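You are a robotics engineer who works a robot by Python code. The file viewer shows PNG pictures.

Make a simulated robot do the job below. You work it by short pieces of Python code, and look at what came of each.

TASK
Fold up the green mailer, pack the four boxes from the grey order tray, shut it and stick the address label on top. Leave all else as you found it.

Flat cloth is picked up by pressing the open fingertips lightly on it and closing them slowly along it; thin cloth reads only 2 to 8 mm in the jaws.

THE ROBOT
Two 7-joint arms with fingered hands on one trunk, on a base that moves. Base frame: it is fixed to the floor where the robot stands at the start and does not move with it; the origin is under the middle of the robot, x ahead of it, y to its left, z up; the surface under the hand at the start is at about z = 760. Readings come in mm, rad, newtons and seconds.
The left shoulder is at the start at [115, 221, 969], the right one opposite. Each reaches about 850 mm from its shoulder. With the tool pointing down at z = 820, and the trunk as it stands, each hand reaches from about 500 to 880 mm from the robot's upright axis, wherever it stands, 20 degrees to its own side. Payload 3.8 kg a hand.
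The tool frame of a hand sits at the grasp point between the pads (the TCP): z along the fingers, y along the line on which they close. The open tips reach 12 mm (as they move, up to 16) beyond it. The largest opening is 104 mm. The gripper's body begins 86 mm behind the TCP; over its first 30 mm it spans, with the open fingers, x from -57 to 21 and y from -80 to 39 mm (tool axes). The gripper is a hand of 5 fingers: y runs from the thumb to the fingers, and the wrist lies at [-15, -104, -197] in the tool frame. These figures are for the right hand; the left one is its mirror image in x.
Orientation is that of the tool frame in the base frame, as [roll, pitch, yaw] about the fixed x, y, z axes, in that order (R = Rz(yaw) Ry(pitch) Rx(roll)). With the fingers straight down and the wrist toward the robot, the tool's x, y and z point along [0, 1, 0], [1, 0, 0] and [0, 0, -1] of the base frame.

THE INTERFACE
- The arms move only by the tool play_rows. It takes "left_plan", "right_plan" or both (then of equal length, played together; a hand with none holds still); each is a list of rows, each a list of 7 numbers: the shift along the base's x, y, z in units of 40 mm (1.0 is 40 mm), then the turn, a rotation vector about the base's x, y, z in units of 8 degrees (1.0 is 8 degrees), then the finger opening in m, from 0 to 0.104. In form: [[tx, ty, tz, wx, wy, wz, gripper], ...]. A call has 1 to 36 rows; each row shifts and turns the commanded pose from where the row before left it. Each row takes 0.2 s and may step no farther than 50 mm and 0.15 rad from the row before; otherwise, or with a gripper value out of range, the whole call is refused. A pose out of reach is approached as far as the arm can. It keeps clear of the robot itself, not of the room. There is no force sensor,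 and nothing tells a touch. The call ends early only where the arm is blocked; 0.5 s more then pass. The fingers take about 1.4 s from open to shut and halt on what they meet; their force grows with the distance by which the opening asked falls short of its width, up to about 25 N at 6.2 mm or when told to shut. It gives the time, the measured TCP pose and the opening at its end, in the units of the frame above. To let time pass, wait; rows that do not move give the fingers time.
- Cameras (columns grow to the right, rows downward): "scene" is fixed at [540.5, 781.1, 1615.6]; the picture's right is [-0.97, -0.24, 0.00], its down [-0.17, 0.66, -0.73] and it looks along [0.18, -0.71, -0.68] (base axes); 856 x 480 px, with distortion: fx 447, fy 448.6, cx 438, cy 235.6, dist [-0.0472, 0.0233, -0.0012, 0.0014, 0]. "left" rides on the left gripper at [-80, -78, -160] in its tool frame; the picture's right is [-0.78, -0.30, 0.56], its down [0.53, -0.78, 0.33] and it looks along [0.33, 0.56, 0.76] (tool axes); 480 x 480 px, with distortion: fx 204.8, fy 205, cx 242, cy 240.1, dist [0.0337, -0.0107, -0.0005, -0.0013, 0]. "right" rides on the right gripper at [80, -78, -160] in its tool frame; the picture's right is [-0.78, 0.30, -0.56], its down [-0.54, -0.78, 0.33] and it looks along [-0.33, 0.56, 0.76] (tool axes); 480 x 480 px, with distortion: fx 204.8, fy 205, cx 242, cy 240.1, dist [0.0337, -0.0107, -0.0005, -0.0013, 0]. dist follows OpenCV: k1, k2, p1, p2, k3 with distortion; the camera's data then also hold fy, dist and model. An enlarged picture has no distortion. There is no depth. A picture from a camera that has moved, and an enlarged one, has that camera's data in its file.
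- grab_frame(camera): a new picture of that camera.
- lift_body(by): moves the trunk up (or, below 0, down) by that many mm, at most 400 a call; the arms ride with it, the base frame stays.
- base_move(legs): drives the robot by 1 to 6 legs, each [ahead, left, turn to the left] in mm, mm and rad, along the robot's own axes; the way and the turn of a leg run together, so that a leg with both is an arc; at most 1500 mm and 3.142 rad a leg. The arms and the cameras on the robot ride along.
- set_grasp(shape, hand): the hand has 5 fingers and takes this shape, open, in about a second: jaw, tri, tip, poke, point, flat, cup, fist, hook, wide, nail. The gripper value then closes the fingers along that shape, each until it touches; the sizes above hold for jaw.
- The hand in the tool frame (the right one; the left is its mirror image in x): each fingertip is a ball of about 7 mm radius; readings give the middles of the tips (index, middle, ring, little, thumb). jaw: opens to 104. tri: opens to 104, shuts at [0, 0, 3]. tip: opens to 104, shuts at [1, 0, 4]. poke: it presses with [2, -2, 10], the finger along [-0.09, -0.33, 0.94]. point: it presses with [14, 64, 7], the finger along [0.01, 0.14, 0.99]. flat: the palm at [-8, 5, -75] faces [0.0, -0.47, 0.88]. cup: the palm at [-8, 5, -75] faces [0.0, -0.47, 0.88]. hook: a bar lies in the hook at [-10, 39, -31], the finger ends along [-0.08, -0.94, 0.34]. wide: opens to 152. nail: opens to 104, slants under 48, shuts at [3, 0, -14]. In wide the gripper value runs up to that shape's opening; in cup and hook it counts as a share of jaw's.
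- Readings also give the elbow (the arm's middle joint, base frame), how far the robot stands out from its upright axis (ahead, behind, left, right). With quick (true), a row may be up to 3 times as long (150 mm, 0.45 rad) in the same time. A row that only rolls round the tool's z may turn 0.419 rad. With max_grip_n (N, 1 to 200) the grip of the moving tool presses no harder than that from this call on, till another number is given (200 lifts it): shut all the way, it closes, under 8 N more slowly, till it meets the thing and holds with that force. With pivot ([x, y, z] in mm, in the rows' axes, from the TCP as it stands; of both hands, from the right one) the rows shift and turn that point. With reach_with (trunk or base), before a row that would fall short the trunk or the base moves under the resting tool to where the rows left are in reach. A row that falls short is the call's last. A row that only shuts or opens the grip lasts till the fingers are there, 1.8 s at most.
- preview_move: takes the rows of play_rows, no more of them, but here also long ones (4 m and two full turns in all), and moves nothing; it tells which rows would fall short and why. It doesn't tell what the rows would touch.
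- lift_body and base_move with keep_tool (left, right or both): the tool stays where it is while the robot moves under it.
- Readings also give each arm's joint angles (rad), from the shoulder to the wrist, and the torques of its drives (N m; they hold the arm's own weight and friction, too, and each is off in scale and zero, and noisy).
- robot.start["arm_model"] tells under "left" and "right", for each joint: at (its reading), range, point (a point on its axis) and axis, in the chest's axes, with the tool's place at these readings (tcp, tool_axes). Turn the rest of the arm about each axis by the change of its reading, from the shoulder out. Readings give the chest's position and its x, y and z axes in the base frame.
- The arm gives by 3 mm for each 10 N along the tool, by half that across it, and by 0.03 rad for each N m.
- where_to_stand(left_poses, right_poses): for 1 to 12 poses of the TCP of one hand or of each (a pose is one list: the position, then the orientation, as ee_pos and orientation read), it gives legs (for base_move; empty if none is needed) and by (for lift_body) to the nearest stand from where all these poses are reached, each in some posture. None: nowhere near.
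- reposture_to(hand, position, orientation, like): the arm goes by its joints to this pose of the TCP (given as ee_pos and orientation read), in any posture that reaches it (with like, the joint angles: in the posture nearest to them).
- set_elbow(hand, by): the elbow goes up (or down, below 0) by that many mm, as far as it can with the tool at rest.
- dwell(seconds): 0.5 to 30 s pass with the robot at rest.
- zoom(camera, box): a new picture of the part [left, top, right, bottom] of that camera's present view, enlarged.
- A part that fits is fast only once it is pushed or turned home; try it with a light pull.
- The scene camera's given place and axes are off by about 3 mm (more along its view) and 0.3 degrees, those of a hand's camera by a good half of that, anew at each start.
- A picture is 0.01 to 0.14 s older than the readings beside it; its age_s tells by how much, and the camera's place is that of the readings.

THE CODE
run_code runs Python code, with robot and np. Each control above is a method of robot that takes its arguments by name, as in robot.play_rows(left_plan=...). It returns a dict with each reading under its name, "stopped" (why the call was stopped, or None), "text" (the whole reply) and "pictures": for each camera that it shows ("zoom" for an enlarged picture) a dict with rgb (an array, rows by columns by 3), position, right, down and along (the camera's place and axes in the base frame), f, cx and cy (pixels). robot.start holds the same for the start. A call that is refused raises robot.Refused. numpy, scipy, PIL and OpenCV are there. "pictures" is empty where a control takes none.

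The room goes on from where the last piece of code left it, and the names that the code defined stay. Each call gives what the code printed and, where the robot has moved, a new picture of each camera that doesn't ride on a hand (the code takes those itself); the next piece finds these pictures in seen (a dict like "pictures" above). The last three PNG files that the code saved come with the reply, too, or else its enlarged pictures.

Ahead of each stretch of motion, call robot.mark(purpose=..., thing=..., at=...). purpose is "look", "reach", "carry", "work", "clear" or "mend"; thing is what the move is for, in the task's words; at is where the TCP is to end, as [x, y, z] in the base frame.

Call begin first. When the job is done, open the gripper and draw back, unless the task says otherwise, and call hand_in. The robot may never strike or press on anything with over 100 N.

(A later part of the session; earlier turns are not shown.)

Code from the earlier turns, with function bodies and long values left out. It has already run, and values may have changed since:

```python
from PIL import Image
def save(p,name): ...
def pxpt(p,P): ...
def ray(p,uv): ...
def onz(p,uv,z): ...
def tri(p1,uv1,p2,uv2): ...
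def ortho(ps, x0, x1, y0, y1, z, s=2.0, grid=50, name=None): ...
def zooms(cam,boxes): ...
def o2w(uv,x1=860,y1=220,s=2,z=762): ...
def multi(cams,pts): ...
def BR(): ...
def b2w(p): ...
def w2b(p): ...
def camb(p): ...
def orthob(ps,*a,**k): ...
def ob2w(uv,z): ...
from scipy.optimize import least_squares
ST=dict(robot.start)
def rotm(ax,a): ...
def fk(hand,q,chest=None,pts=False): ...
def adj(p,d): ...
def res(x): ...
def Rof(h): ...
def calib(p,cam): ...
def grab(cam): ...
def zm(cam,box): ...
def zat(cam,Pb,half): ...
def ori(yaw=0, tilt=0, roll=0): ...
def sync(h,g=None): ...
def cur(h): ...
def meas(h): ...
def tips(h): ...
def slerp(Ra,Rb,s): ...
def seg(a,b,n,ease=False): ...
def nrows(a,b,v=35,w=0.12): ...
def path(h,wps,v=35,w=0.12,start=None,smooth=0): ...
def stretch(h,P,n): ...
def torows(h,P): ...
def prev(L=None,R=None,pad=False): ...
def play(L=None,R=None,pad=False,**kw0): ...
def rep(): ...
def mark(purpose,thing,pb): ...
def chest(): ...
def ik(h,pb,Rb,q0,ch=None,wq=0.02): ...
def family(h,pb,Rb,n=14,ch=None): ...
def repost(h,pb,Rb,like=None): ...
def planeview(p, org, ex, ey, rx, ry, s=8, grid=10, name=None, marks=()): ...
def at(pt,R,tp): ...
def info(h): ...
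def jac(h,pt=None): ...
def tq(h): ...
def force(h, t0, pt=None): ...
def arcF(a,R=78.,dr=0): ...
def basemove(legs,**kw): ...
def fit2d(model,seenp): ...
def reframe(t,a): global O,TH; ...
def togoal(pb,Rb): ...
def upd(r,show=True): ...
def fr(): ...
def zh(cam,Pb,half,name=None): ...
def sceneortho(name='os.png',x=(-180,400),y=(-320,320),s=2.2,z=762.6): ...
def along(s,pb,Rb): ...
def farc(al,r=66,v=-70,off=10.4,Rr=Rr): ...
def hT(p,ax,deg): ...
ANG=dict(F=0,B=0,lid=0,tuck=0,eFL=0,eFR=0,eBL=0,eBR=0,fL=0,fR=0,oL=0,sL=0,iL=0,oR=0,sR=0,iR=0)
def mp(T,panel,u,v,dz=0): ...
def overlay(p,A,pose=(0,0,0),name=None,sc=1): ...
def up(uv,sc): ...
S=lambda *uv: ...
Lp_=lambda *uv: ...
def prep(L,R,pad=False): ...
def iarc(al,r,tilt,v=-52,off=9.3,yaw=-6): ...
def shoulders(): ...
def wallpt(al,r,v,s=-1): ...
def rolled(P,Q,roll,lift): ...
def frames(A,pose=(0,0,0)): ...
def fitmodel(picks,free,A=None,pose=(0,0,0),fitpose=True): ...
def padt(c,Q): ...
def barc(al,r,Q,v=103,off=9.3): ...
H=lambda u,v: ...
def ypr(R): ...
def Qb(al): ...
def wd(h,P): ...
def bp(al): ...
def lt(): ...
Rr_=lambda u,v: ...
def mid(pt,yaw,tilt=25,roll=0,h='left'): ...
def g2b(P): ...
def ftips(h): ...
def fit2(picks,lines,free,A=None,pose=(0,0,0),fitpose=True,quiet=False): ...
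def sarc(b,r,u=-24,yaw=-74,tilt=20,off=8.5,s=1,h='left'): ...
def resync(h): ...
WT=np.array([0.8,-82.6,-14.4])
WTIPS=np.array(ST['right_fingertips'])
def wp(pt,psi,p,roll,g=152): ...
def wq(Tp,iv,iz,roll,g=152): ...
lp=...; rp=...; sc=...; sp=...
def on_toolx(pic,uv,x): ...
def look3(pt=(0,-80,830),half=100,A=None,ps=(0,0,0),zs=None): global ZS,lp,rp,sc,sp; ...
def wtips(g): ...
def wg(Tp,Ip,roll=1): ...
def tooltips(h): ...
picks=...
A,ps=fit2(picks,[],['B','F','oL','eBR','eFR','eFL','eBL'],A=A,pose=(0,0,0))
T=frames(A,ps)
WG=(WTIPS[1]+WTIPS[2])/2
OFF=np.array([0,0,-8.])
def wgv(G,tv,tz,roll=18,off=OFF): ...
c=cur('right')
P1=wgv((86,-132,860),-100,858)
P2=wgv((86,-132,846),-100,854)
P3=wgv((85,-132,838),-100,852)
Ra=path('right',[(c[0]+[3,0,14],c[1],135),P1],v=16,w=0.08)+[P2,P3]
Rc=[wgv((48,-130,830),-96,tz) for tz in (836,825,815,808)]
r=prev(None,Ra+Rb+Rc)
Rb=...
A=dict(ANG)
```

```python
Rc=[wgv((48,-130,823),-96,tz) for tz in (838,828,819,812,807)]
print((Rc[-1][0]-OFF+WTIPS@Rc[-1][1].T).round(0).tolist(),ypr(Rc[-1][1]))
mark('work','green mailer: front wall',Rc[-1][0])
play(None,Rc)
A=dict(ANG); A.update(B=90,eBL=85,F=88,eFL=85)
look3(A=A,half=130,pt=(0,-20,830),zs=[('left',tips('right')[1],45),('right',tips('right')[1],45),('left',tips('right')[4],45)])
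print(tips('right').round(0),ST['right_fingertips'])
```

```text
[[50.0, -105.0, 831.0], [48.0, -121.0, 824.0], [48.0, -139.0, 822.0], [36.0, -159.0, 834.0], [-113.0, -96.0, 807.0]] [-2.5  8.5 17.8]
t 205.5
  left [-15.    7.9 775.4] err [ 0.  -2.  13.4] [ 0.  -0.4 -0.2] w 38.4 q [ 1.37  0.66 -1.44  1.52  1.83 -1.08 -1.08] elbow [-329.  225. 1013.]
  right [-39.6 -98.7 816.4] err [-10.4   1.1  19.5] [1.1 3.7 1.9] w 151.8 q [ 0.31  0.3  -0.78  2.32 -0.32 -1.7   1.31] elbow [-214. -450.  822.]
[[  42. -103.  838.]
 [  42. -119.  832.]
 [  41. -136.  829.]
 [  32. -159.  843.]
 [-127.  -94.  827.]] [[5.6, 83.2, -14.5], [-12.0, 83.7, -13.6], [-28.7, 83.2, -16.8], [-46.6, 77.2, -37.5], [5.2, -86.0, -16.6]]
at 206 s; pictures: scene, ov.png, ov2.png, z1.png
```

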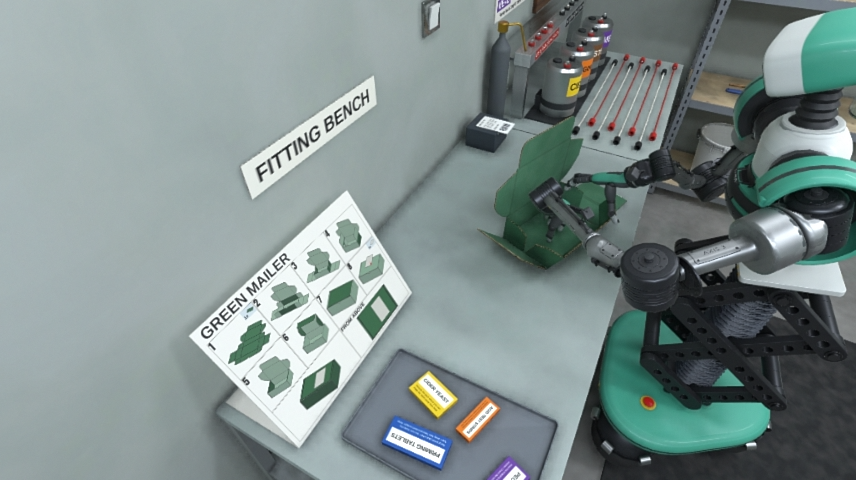

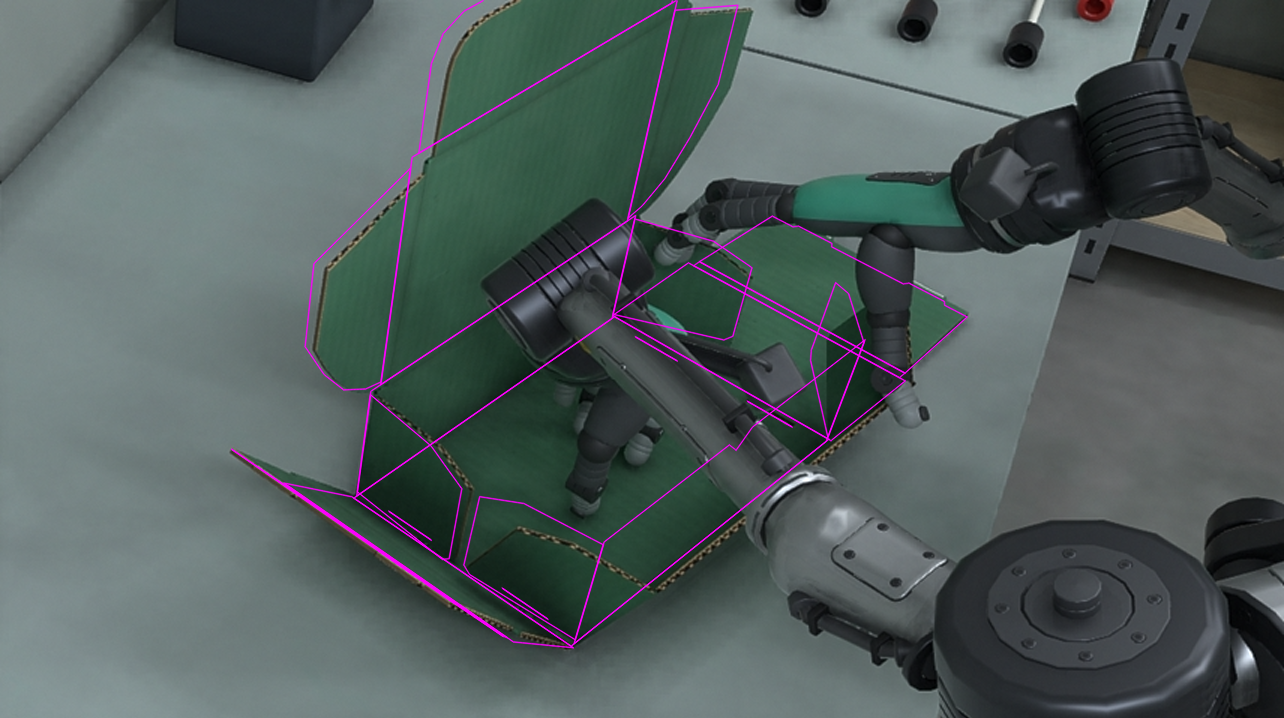

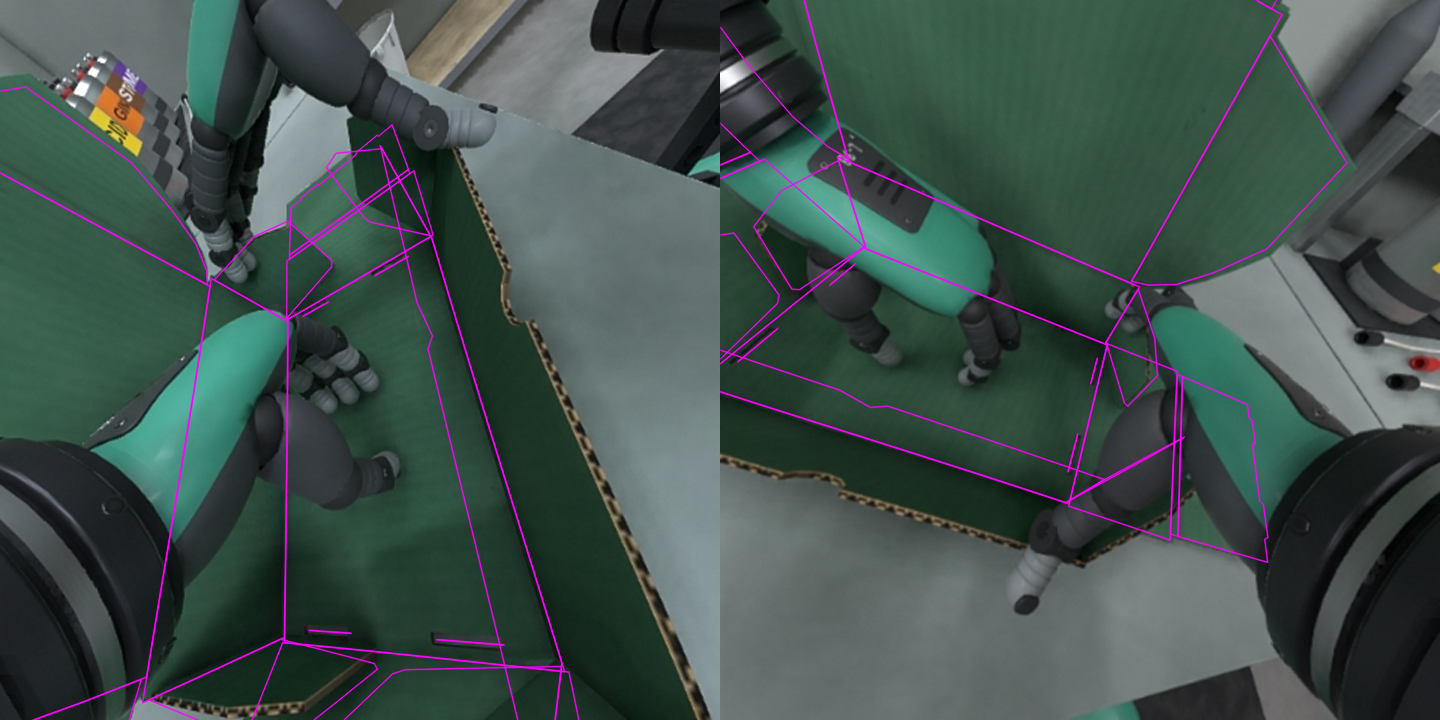

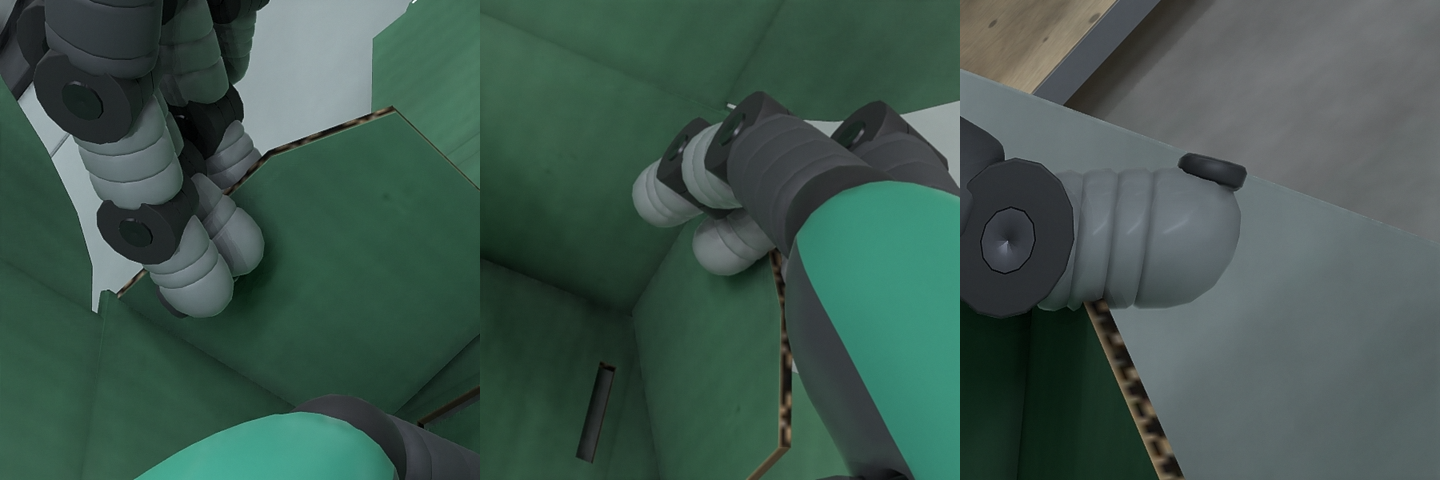

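```python
def wt2(g):
    s=max(0,(g-104)/48)**1.5
    return np.array([-19.2,g/2+7.2,1.5-16.5*s]),np.array([0.8,-(g/2+6.6),2-16.4*s])
def wg2(Tp,G,roll=18,off=OFF):
    from scipy.optimize import brentq
    Tp=np.array(Tp,float); d=np.array(G,float)-Tp
    g=min(152,brentq(lambda g:np.linalg.norm(wt2(g)[0]-wt2(g)[1])-np.linalg.norm(d),0,190)); a,b=wt2(g)
    def Qx(x): return rotm([0,0,1],x[0])@rotm([0,1,0],-x[1])@ori(0,0,roll)
    x=least_squares(lambda x:Qx(x)@(a-b)-d/np.linalg.norm(d)*np.linalg.norm(a-b),[0.01,0.1]).x; Q=Qx(x); return (at(G,Q,a)+off,Q,g)
G=(43,-129,825)
Ra=[wg2((-121,-95,826),G),wg2((-120,-95,831),G),wg2((-114,-95,832),G),wg2((-108,-95,833),G),wg2((-102,-95,833.5),G),wg2((-97,-95,832),G)]
for P in Ra: print(P[0].round(1),ypr(P[1]),round(P[2],1))
mark('mend','green mailer: front wall',Ra[-1][0])
play(None,Ra+[Ra[-1]])
A=dict(ANG); A.update(B=90,eBL=85,F=82,eFL=80)
look3(A=A,half=130,pt=(0,-20,830),zs=[('left',tips('right')[1],45),('right',tips('right')[1],45),('left',tips('right')[4],45)])
print(tips('right').round(0),ST['right_fingertips'])
```

```text
[-37.6 -98.8 806.4] [-4.6  1.7 18. ] 152
[-37.6 -98.8 809.1] [-5.2 -0.1 18. ] 151.6
[-34.7 -99.7 812.3] [-5.5 -0.5 18. ] 145.7
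[ -31.8 -100.5  815.4] [-5.9 -0.9 18. ] 139.9
[ -28.8 -101.3  818. ] [-6.2 -1.2 18. ] 134.0
[ -26.3 -101.9  819.1] [-6.2 -0.6 18. ] 129.0
t 207.5
  left [-14.2  10.  774. ] err [ 0.8  0.  12. ] [-0.  -0.1 -0.1] w 40.8 q [ 1.38  0.66 -1.44  1.53  1.83 -1.08 -1.08] elbow [-330.  230. 1012.]
  right [ -28.2 -102.8  827.3] err [-2.  -0.9  8.2] [-0.   0.3  0.2] w 143.5 q [ 0.35  0.23 -0.69  2.3  -0.24 -1.79  1.26] elbow [-211. -432.  820.]
[[  48. -108.  837.]
 [  48. -122.  832.]
 [  47. -142.  829.]
 [  37. -160.  842.]
 [-105.  -97.  837.]] [[5.3, 75.8, -9.2], [-8.6, 77.9, -9.3], [-29.0, 78.7, -12.8], [-43.1, 70.0, -30.0], [1.2, -77.3, -9.0]]
at 207 s; pictures: scene, ov.png, ov2.png, z1.png
```

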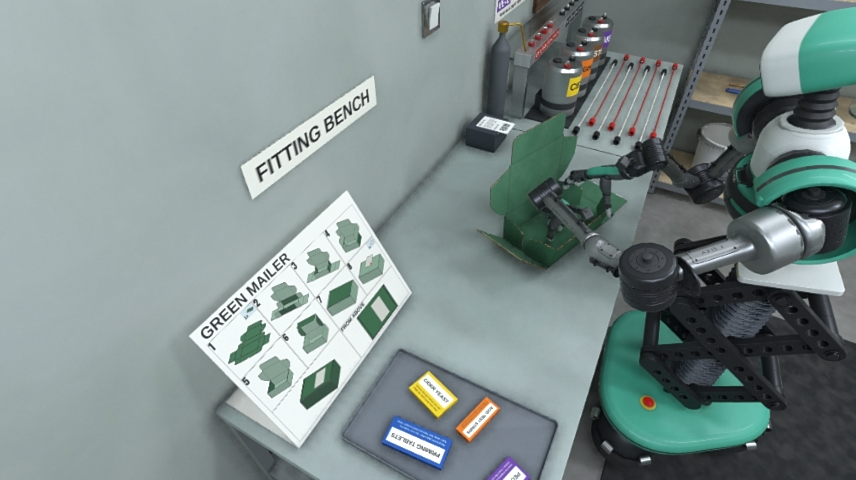

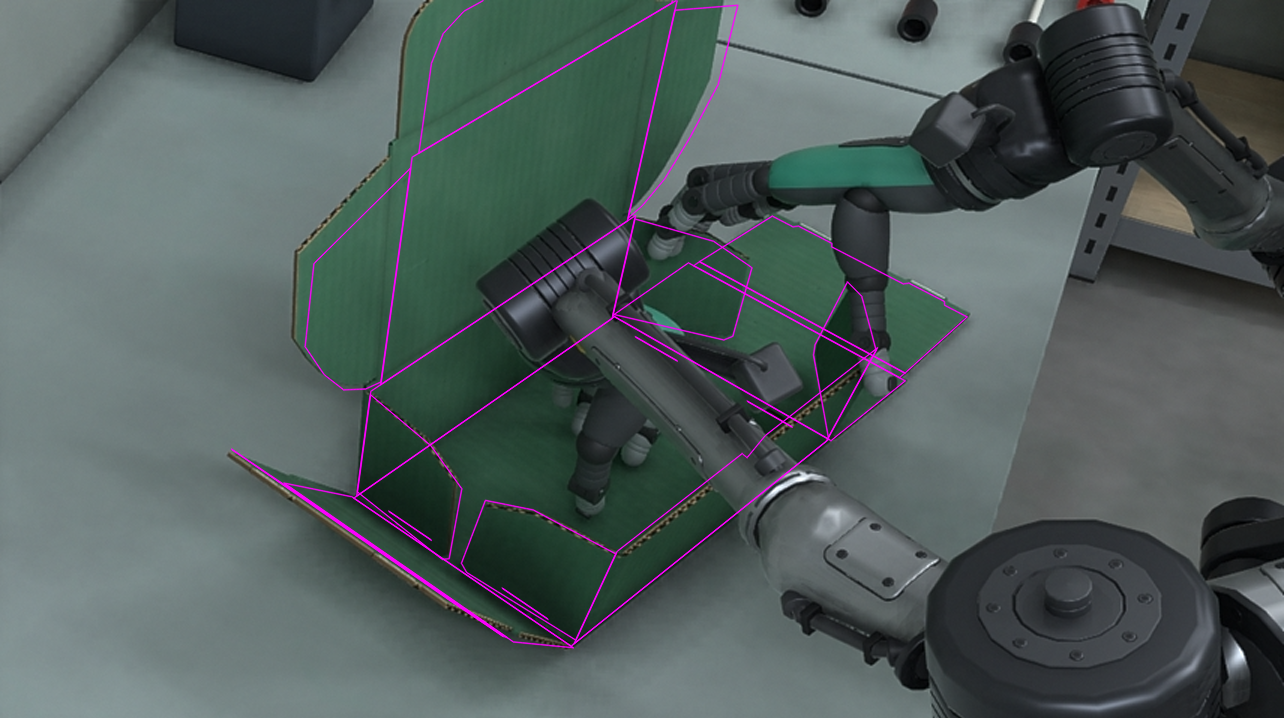

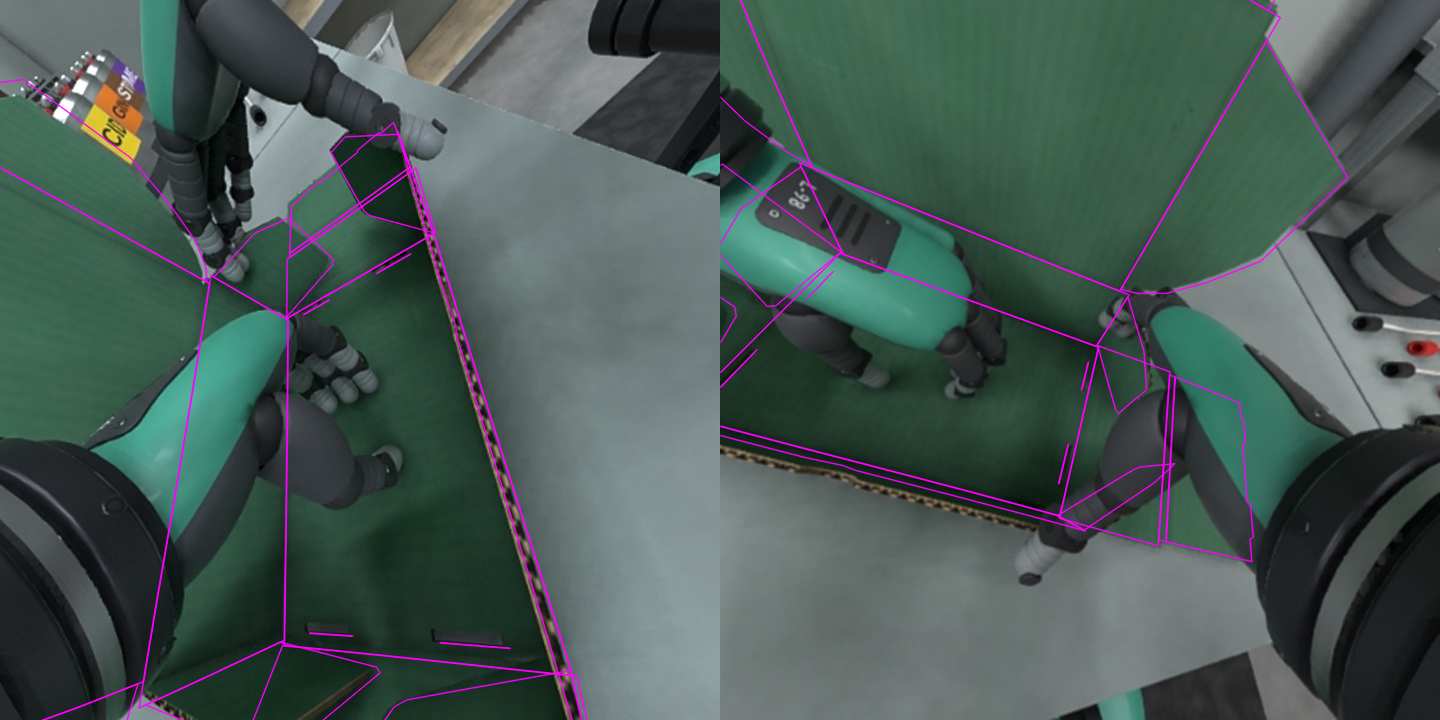

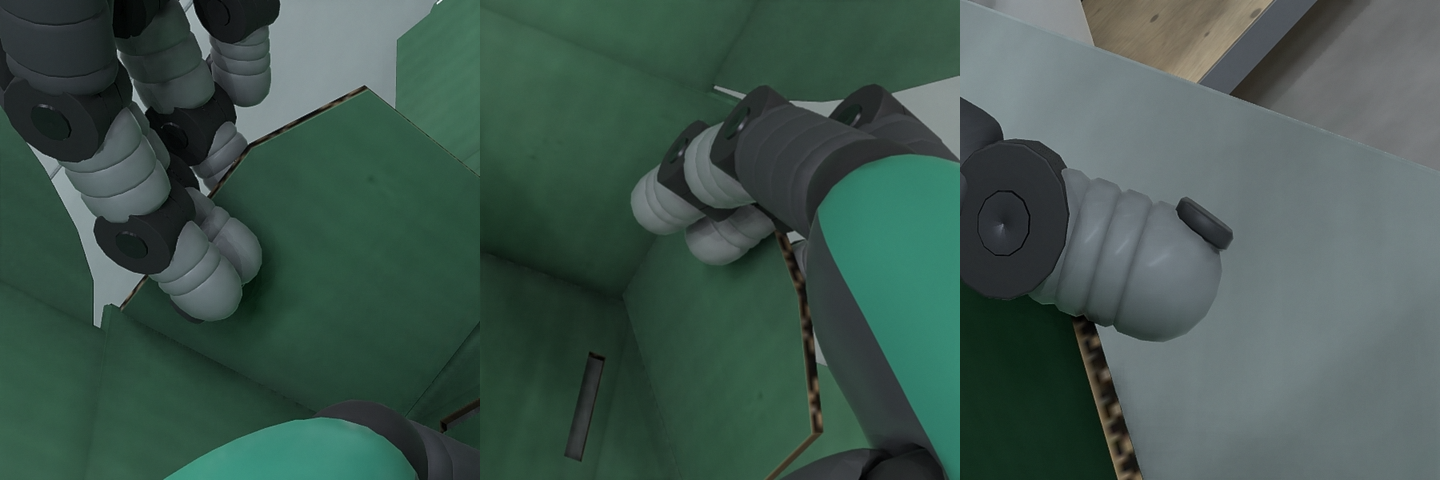

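```python
WN=np.array(ST['right_fingertips']); WGn=(WN[1]+WN[2])/2; WTn=WN[4]; gR=cur('right')[2]
def wgn(G,tv,tz,roll=18,off=OFF):
    G=np.array(G,float); D=np.linalg.norm(WGn-WTn); d=np.array([0,G[1]-tv,G[2]-tz]); d[0]=np.sqrt(D*D-d@d)
    def Qx(x): return rotm([0,0,1],x[0])@rotm([0,1,0],-x[1])@ori(0,0,roll)
    x=least_squares(lambda x:Qx(x)@(WGn-WTn)-d,[0.01,0.1]).x; Q=Qx(x); return (at(G,Q,WGn)+off,Q,gR)
o=np.array([2,1,-8.])
Ra=[wgn((47,-131,829),-88,836,off=o),wgn((46.5,-130,828),-79,834,off=o),wgn((46,-129,827),-71,832,off=o),wgn((46,-128,826),-65,830,off=o)]
for P in Ra: print((P[0]-o+WN[[1,2,4]]@P[1].T).round(0).tolist(),ypr(P[1]))
r=prev(None,Ra)
if 'fall short' not in r['text']:
    mark('work','green mailer: front wall',Ra[-1][0])
    play(None,Ra)
    A=dict(ANG); A.update(B=90,eBL=85,F=89,eFL=85)
    look3(A=A,half=130,pt=(0,-20,830),zs=[('left',tips('right')[1],45),('right',tips('right')[1],45),('left',tips('right')[4],45)])
    print(tips('right').round(0),ST['right_fingertips'])
```

```text
[[48.0, -121.0, 830.0], [46.0, -141.0, 828.0], [-104.0, -88.0, 836.0]] [-9.1 -1.1 18. ]
[[48.0, -120.0, 829.0], [45.0, -140.0, 827.0], [-102.0, -79.0, 834.0]] [-12.   -0.7  18. ]
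[[48.0, -119.0, 828.0], [44.0, -139.0, 826.0], [-100.0, -71.0, 832.0]] [-14.6  -0.3  18. ]
[[49.0, -118.0, 827.0], [43.0, -138.0, 825.0], [-98.0, -65.0, 830.0]] [-16.5   0.1  18. ]
preview 4 rows: every row is in reach
right fingertips at the last pose, as now bent (base frame): [[450.0, -300.0, 823.0], [440.0, -311.0, 818.0], [426.0, -326.0, 816.0], [405.0, -331.0, 826.0], [347.0, -187.0, 821.0]]
t 208.8
  left [-14.5   9.6 774.2] err [ 0.6 -0.3 12.2] [-0.  -0.1 -0.1] w 42.1 q [ 1.38  0.66 -1.44  1.53  1.83 -1.08 -1.08] elbow [-329.  227. 1012.]
  right [-22.2 -87.2 822.4] err [-1.1 -2.8  9.2] [-0.1 -0.4  0.3] w 133.9 q [ 0.39  0.13 -0.76  2.19 -0.42 -1.86  1.4 ] elbow [-214. -399.  818.]
[[  47. -104.  830.]
 [  45. -118.  827.]
 [  47. -140.  827.]
 [  27. -151.  832.]
 [ -90.  -70.  826.]] [[4.9, 71.0, -5.3], [-8.8, 72.7, -7.6], [-28.6, 80.7, -13.7], [-42.8, 65.4, -23.6], [-0.9, -70.2, -4.5]]
at 209 s; pictures: scene, ov.png, ov2.png, z1.png
```

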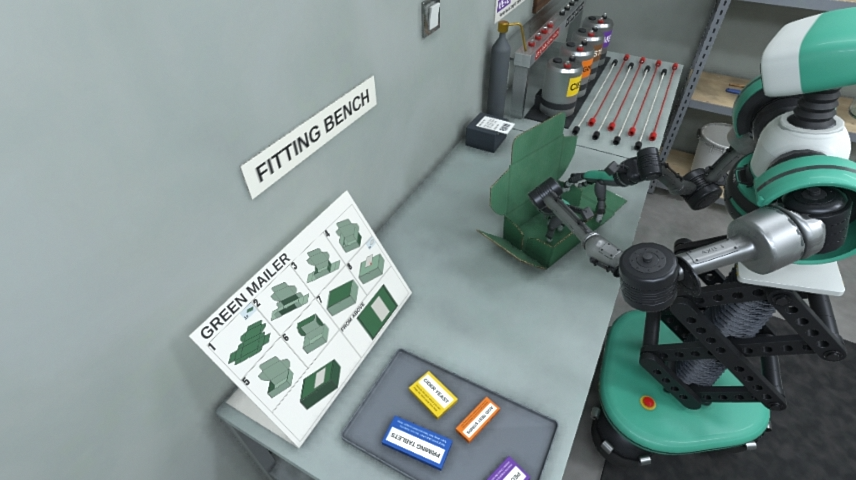

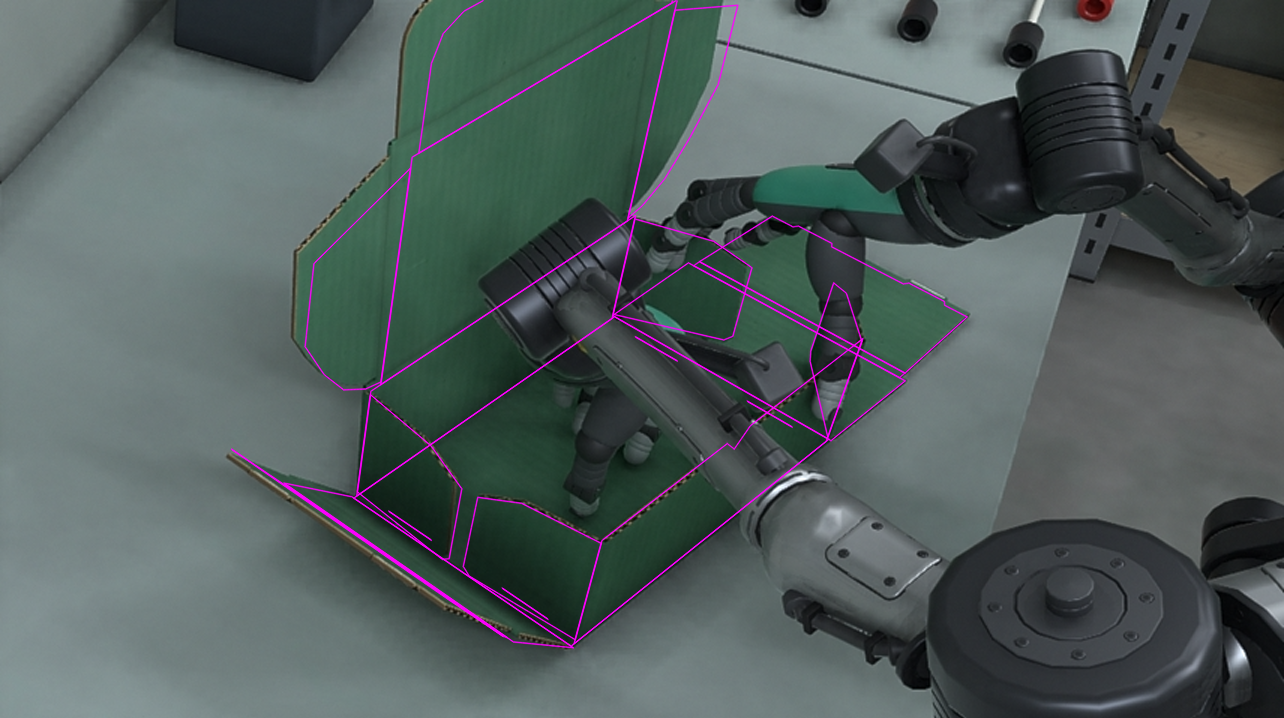

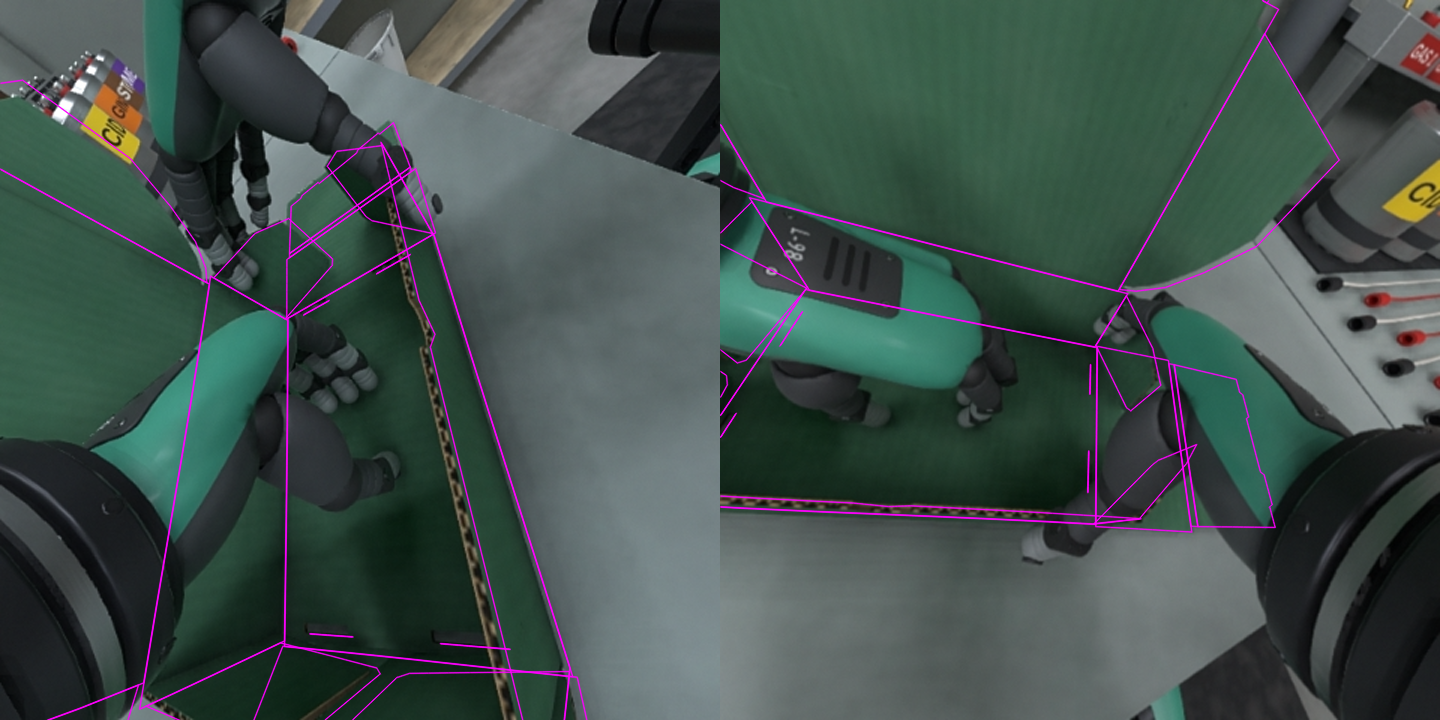

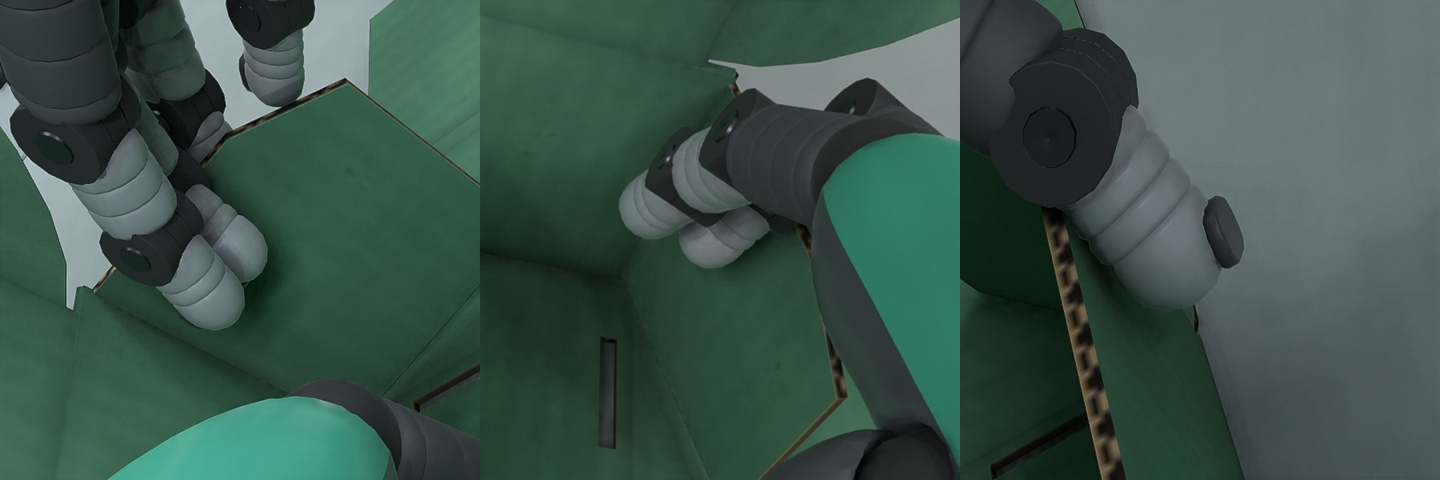

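```python
c=cur('left')
La=[(c[0]+[0,0,7],c[1],40),(c[0]+[0,1,16],c[1],40),(c[0]+[0,4,40],c[1],44),(c[0]+[0,12,72],c[1],50),(c[0]+[-2,35,104],ori(-84,4),56),(c[0]+[-6,72,126],ori(-79,9),56)]
mark('reach','green mailer: left side wall',La[-1][0])
play(La,None)
A=dict(ANG); A.update(B=89,eBL=85,F=90,eFL=85,oL=36)
look3(A=A,half=130,pt=(0,0,830),zs=[('left',tips('right')[1],45),('right',tips('right')[1],45),('left',tips('right')[4],45)])
print(tips('right').round(0),ST['right_fingertips'],ST['left_fingertips'])
```

```text
t 210.7
  left [-23.9  79.4 896.6] err [-2.9 -2.6  8.6] [-0.2 -0.1 -0.1] w 54.8 q [ 1.48  0.82 -1.28  1.48  2.13 -1.34 -1.25] elbow [-363.  255. 1050.]
  right [-21.8 -84.6 821.3] err [-0.8 -0.2  8.1] [-0.1 -0.1  0.3] w 126.2 q [ 0.38  0.13 -0.76  2.18 -0.42 -1.86  1.4 ] elbow [-215. -398.  823.]
[[  46.  -99.  826.]
 [  43. -114.  821.]
 [  48. -138.  827.]
 [  24. -148.  829.]
 [ -90.  -66.  825.]] [[6.0, 69.1, -2.6], [-10.1, 70.3, -2.7], [-28.2, 82.0, -14.9], [-43.2, 61.8, -22.2], [-0.1, -70.8, -4.3]] [[-6.1, 35.2, 3.8], [10.3, 34.7, 4.2], [27.1, 36.2, -1.0], [42.9, 37.3, -12.0], [-0.2, -36.3, 2.8]]
at 211 s; pictures: scene, ov.png, ov2.png, z1.png
```

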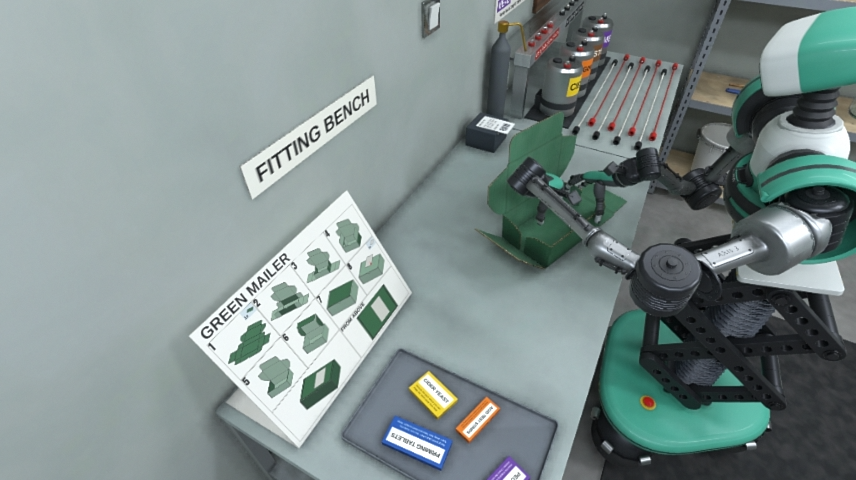

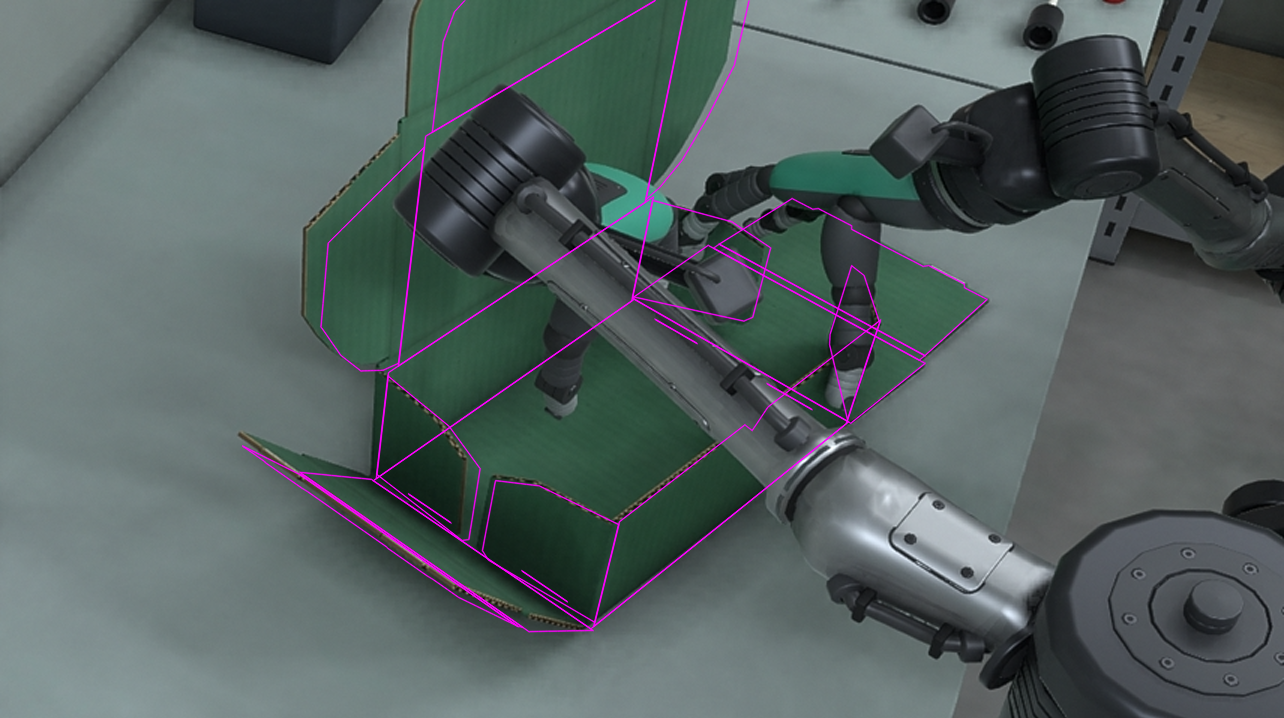

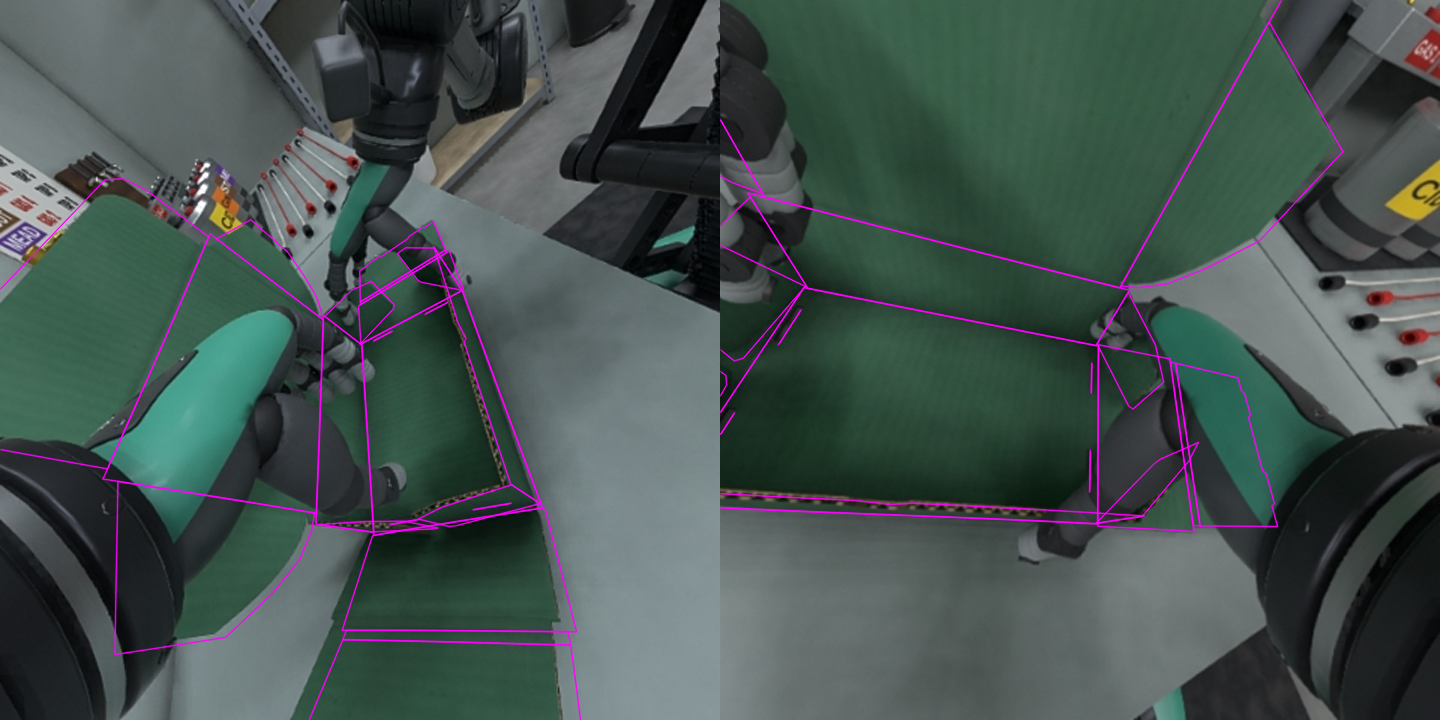

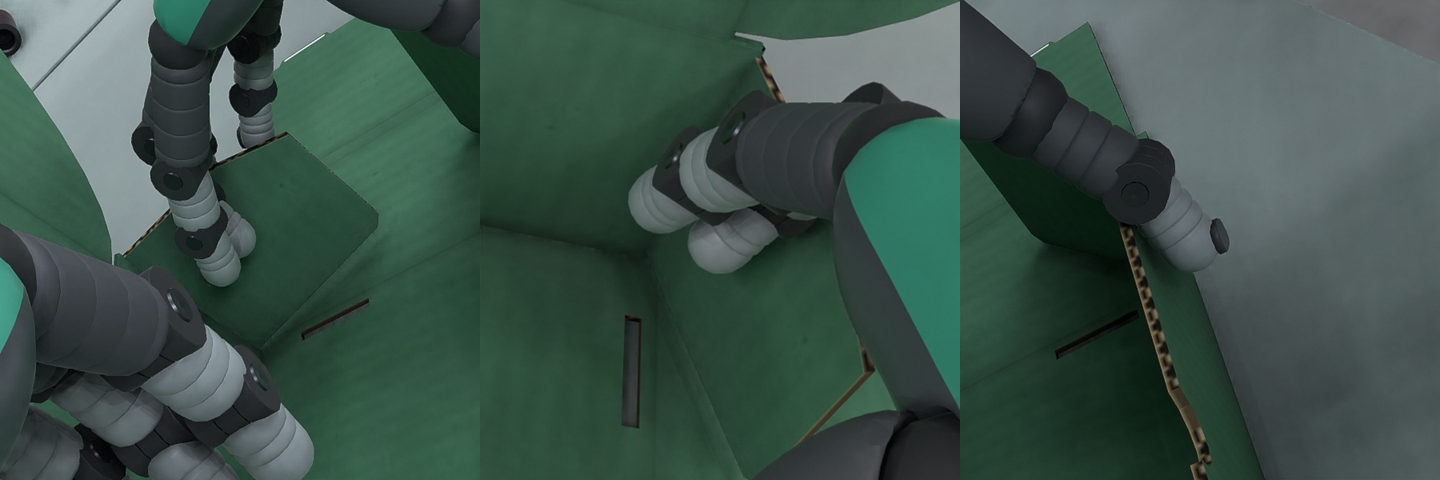

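```python
print(ANG)
rep()
look3((0,40,820),130)
print(tips('left').round(0)); print(tips('right').round(0))
Image.fromarray(sc['rgb']).resize((1712,960)).save('sc.png')
```

```text
{'F': 72, 'B': 62.5, 'lid': 0, 'tuck': 0, 'eFL': 70, 'eFR': 42, 'eBL': 65, 'eBR': 64, 'fL': 0, 'fR': 0, 'oL': 39, 'sL': 5.5, 'iL': 5.5, 'oR': 0, 'sR': 0, 'iR': 0}
t 210.7
  left [-23.9  79.4 896.6] err [-2.9 -2.6  8.6] [-0.2 -0.1 -0.1] w 54.8 q [ 1.48  0.82 -1.28  1.48  2.13 -1.34 -1.25] elbow [-363.  255. 1050.]
  right [-21.8 -84.6 821.3] err [-0.8 -0.2  8.1] [-0.1 -0.1  0.3] w 126.2 q [ 0.38  0.13 -0.76  2.18 -0.42 -1.86  1.4 ] elbow [-215. -398.  823.]
[[-23.  44. 899.]
 [ -7.  47. 898.]
 [  9.  50. 903.]
 [ 25.  53. 914.]
 [-31. 114. 888.]]
[[  46.  -99.  826.]
 [  43. -114.  821.]
 [  48. -138.  827.]
 [  24. -148.  829.]
 [ -90.  -66.  825.]]
at 211 s; pictures: ov.png, ov2.png, sc.png
```

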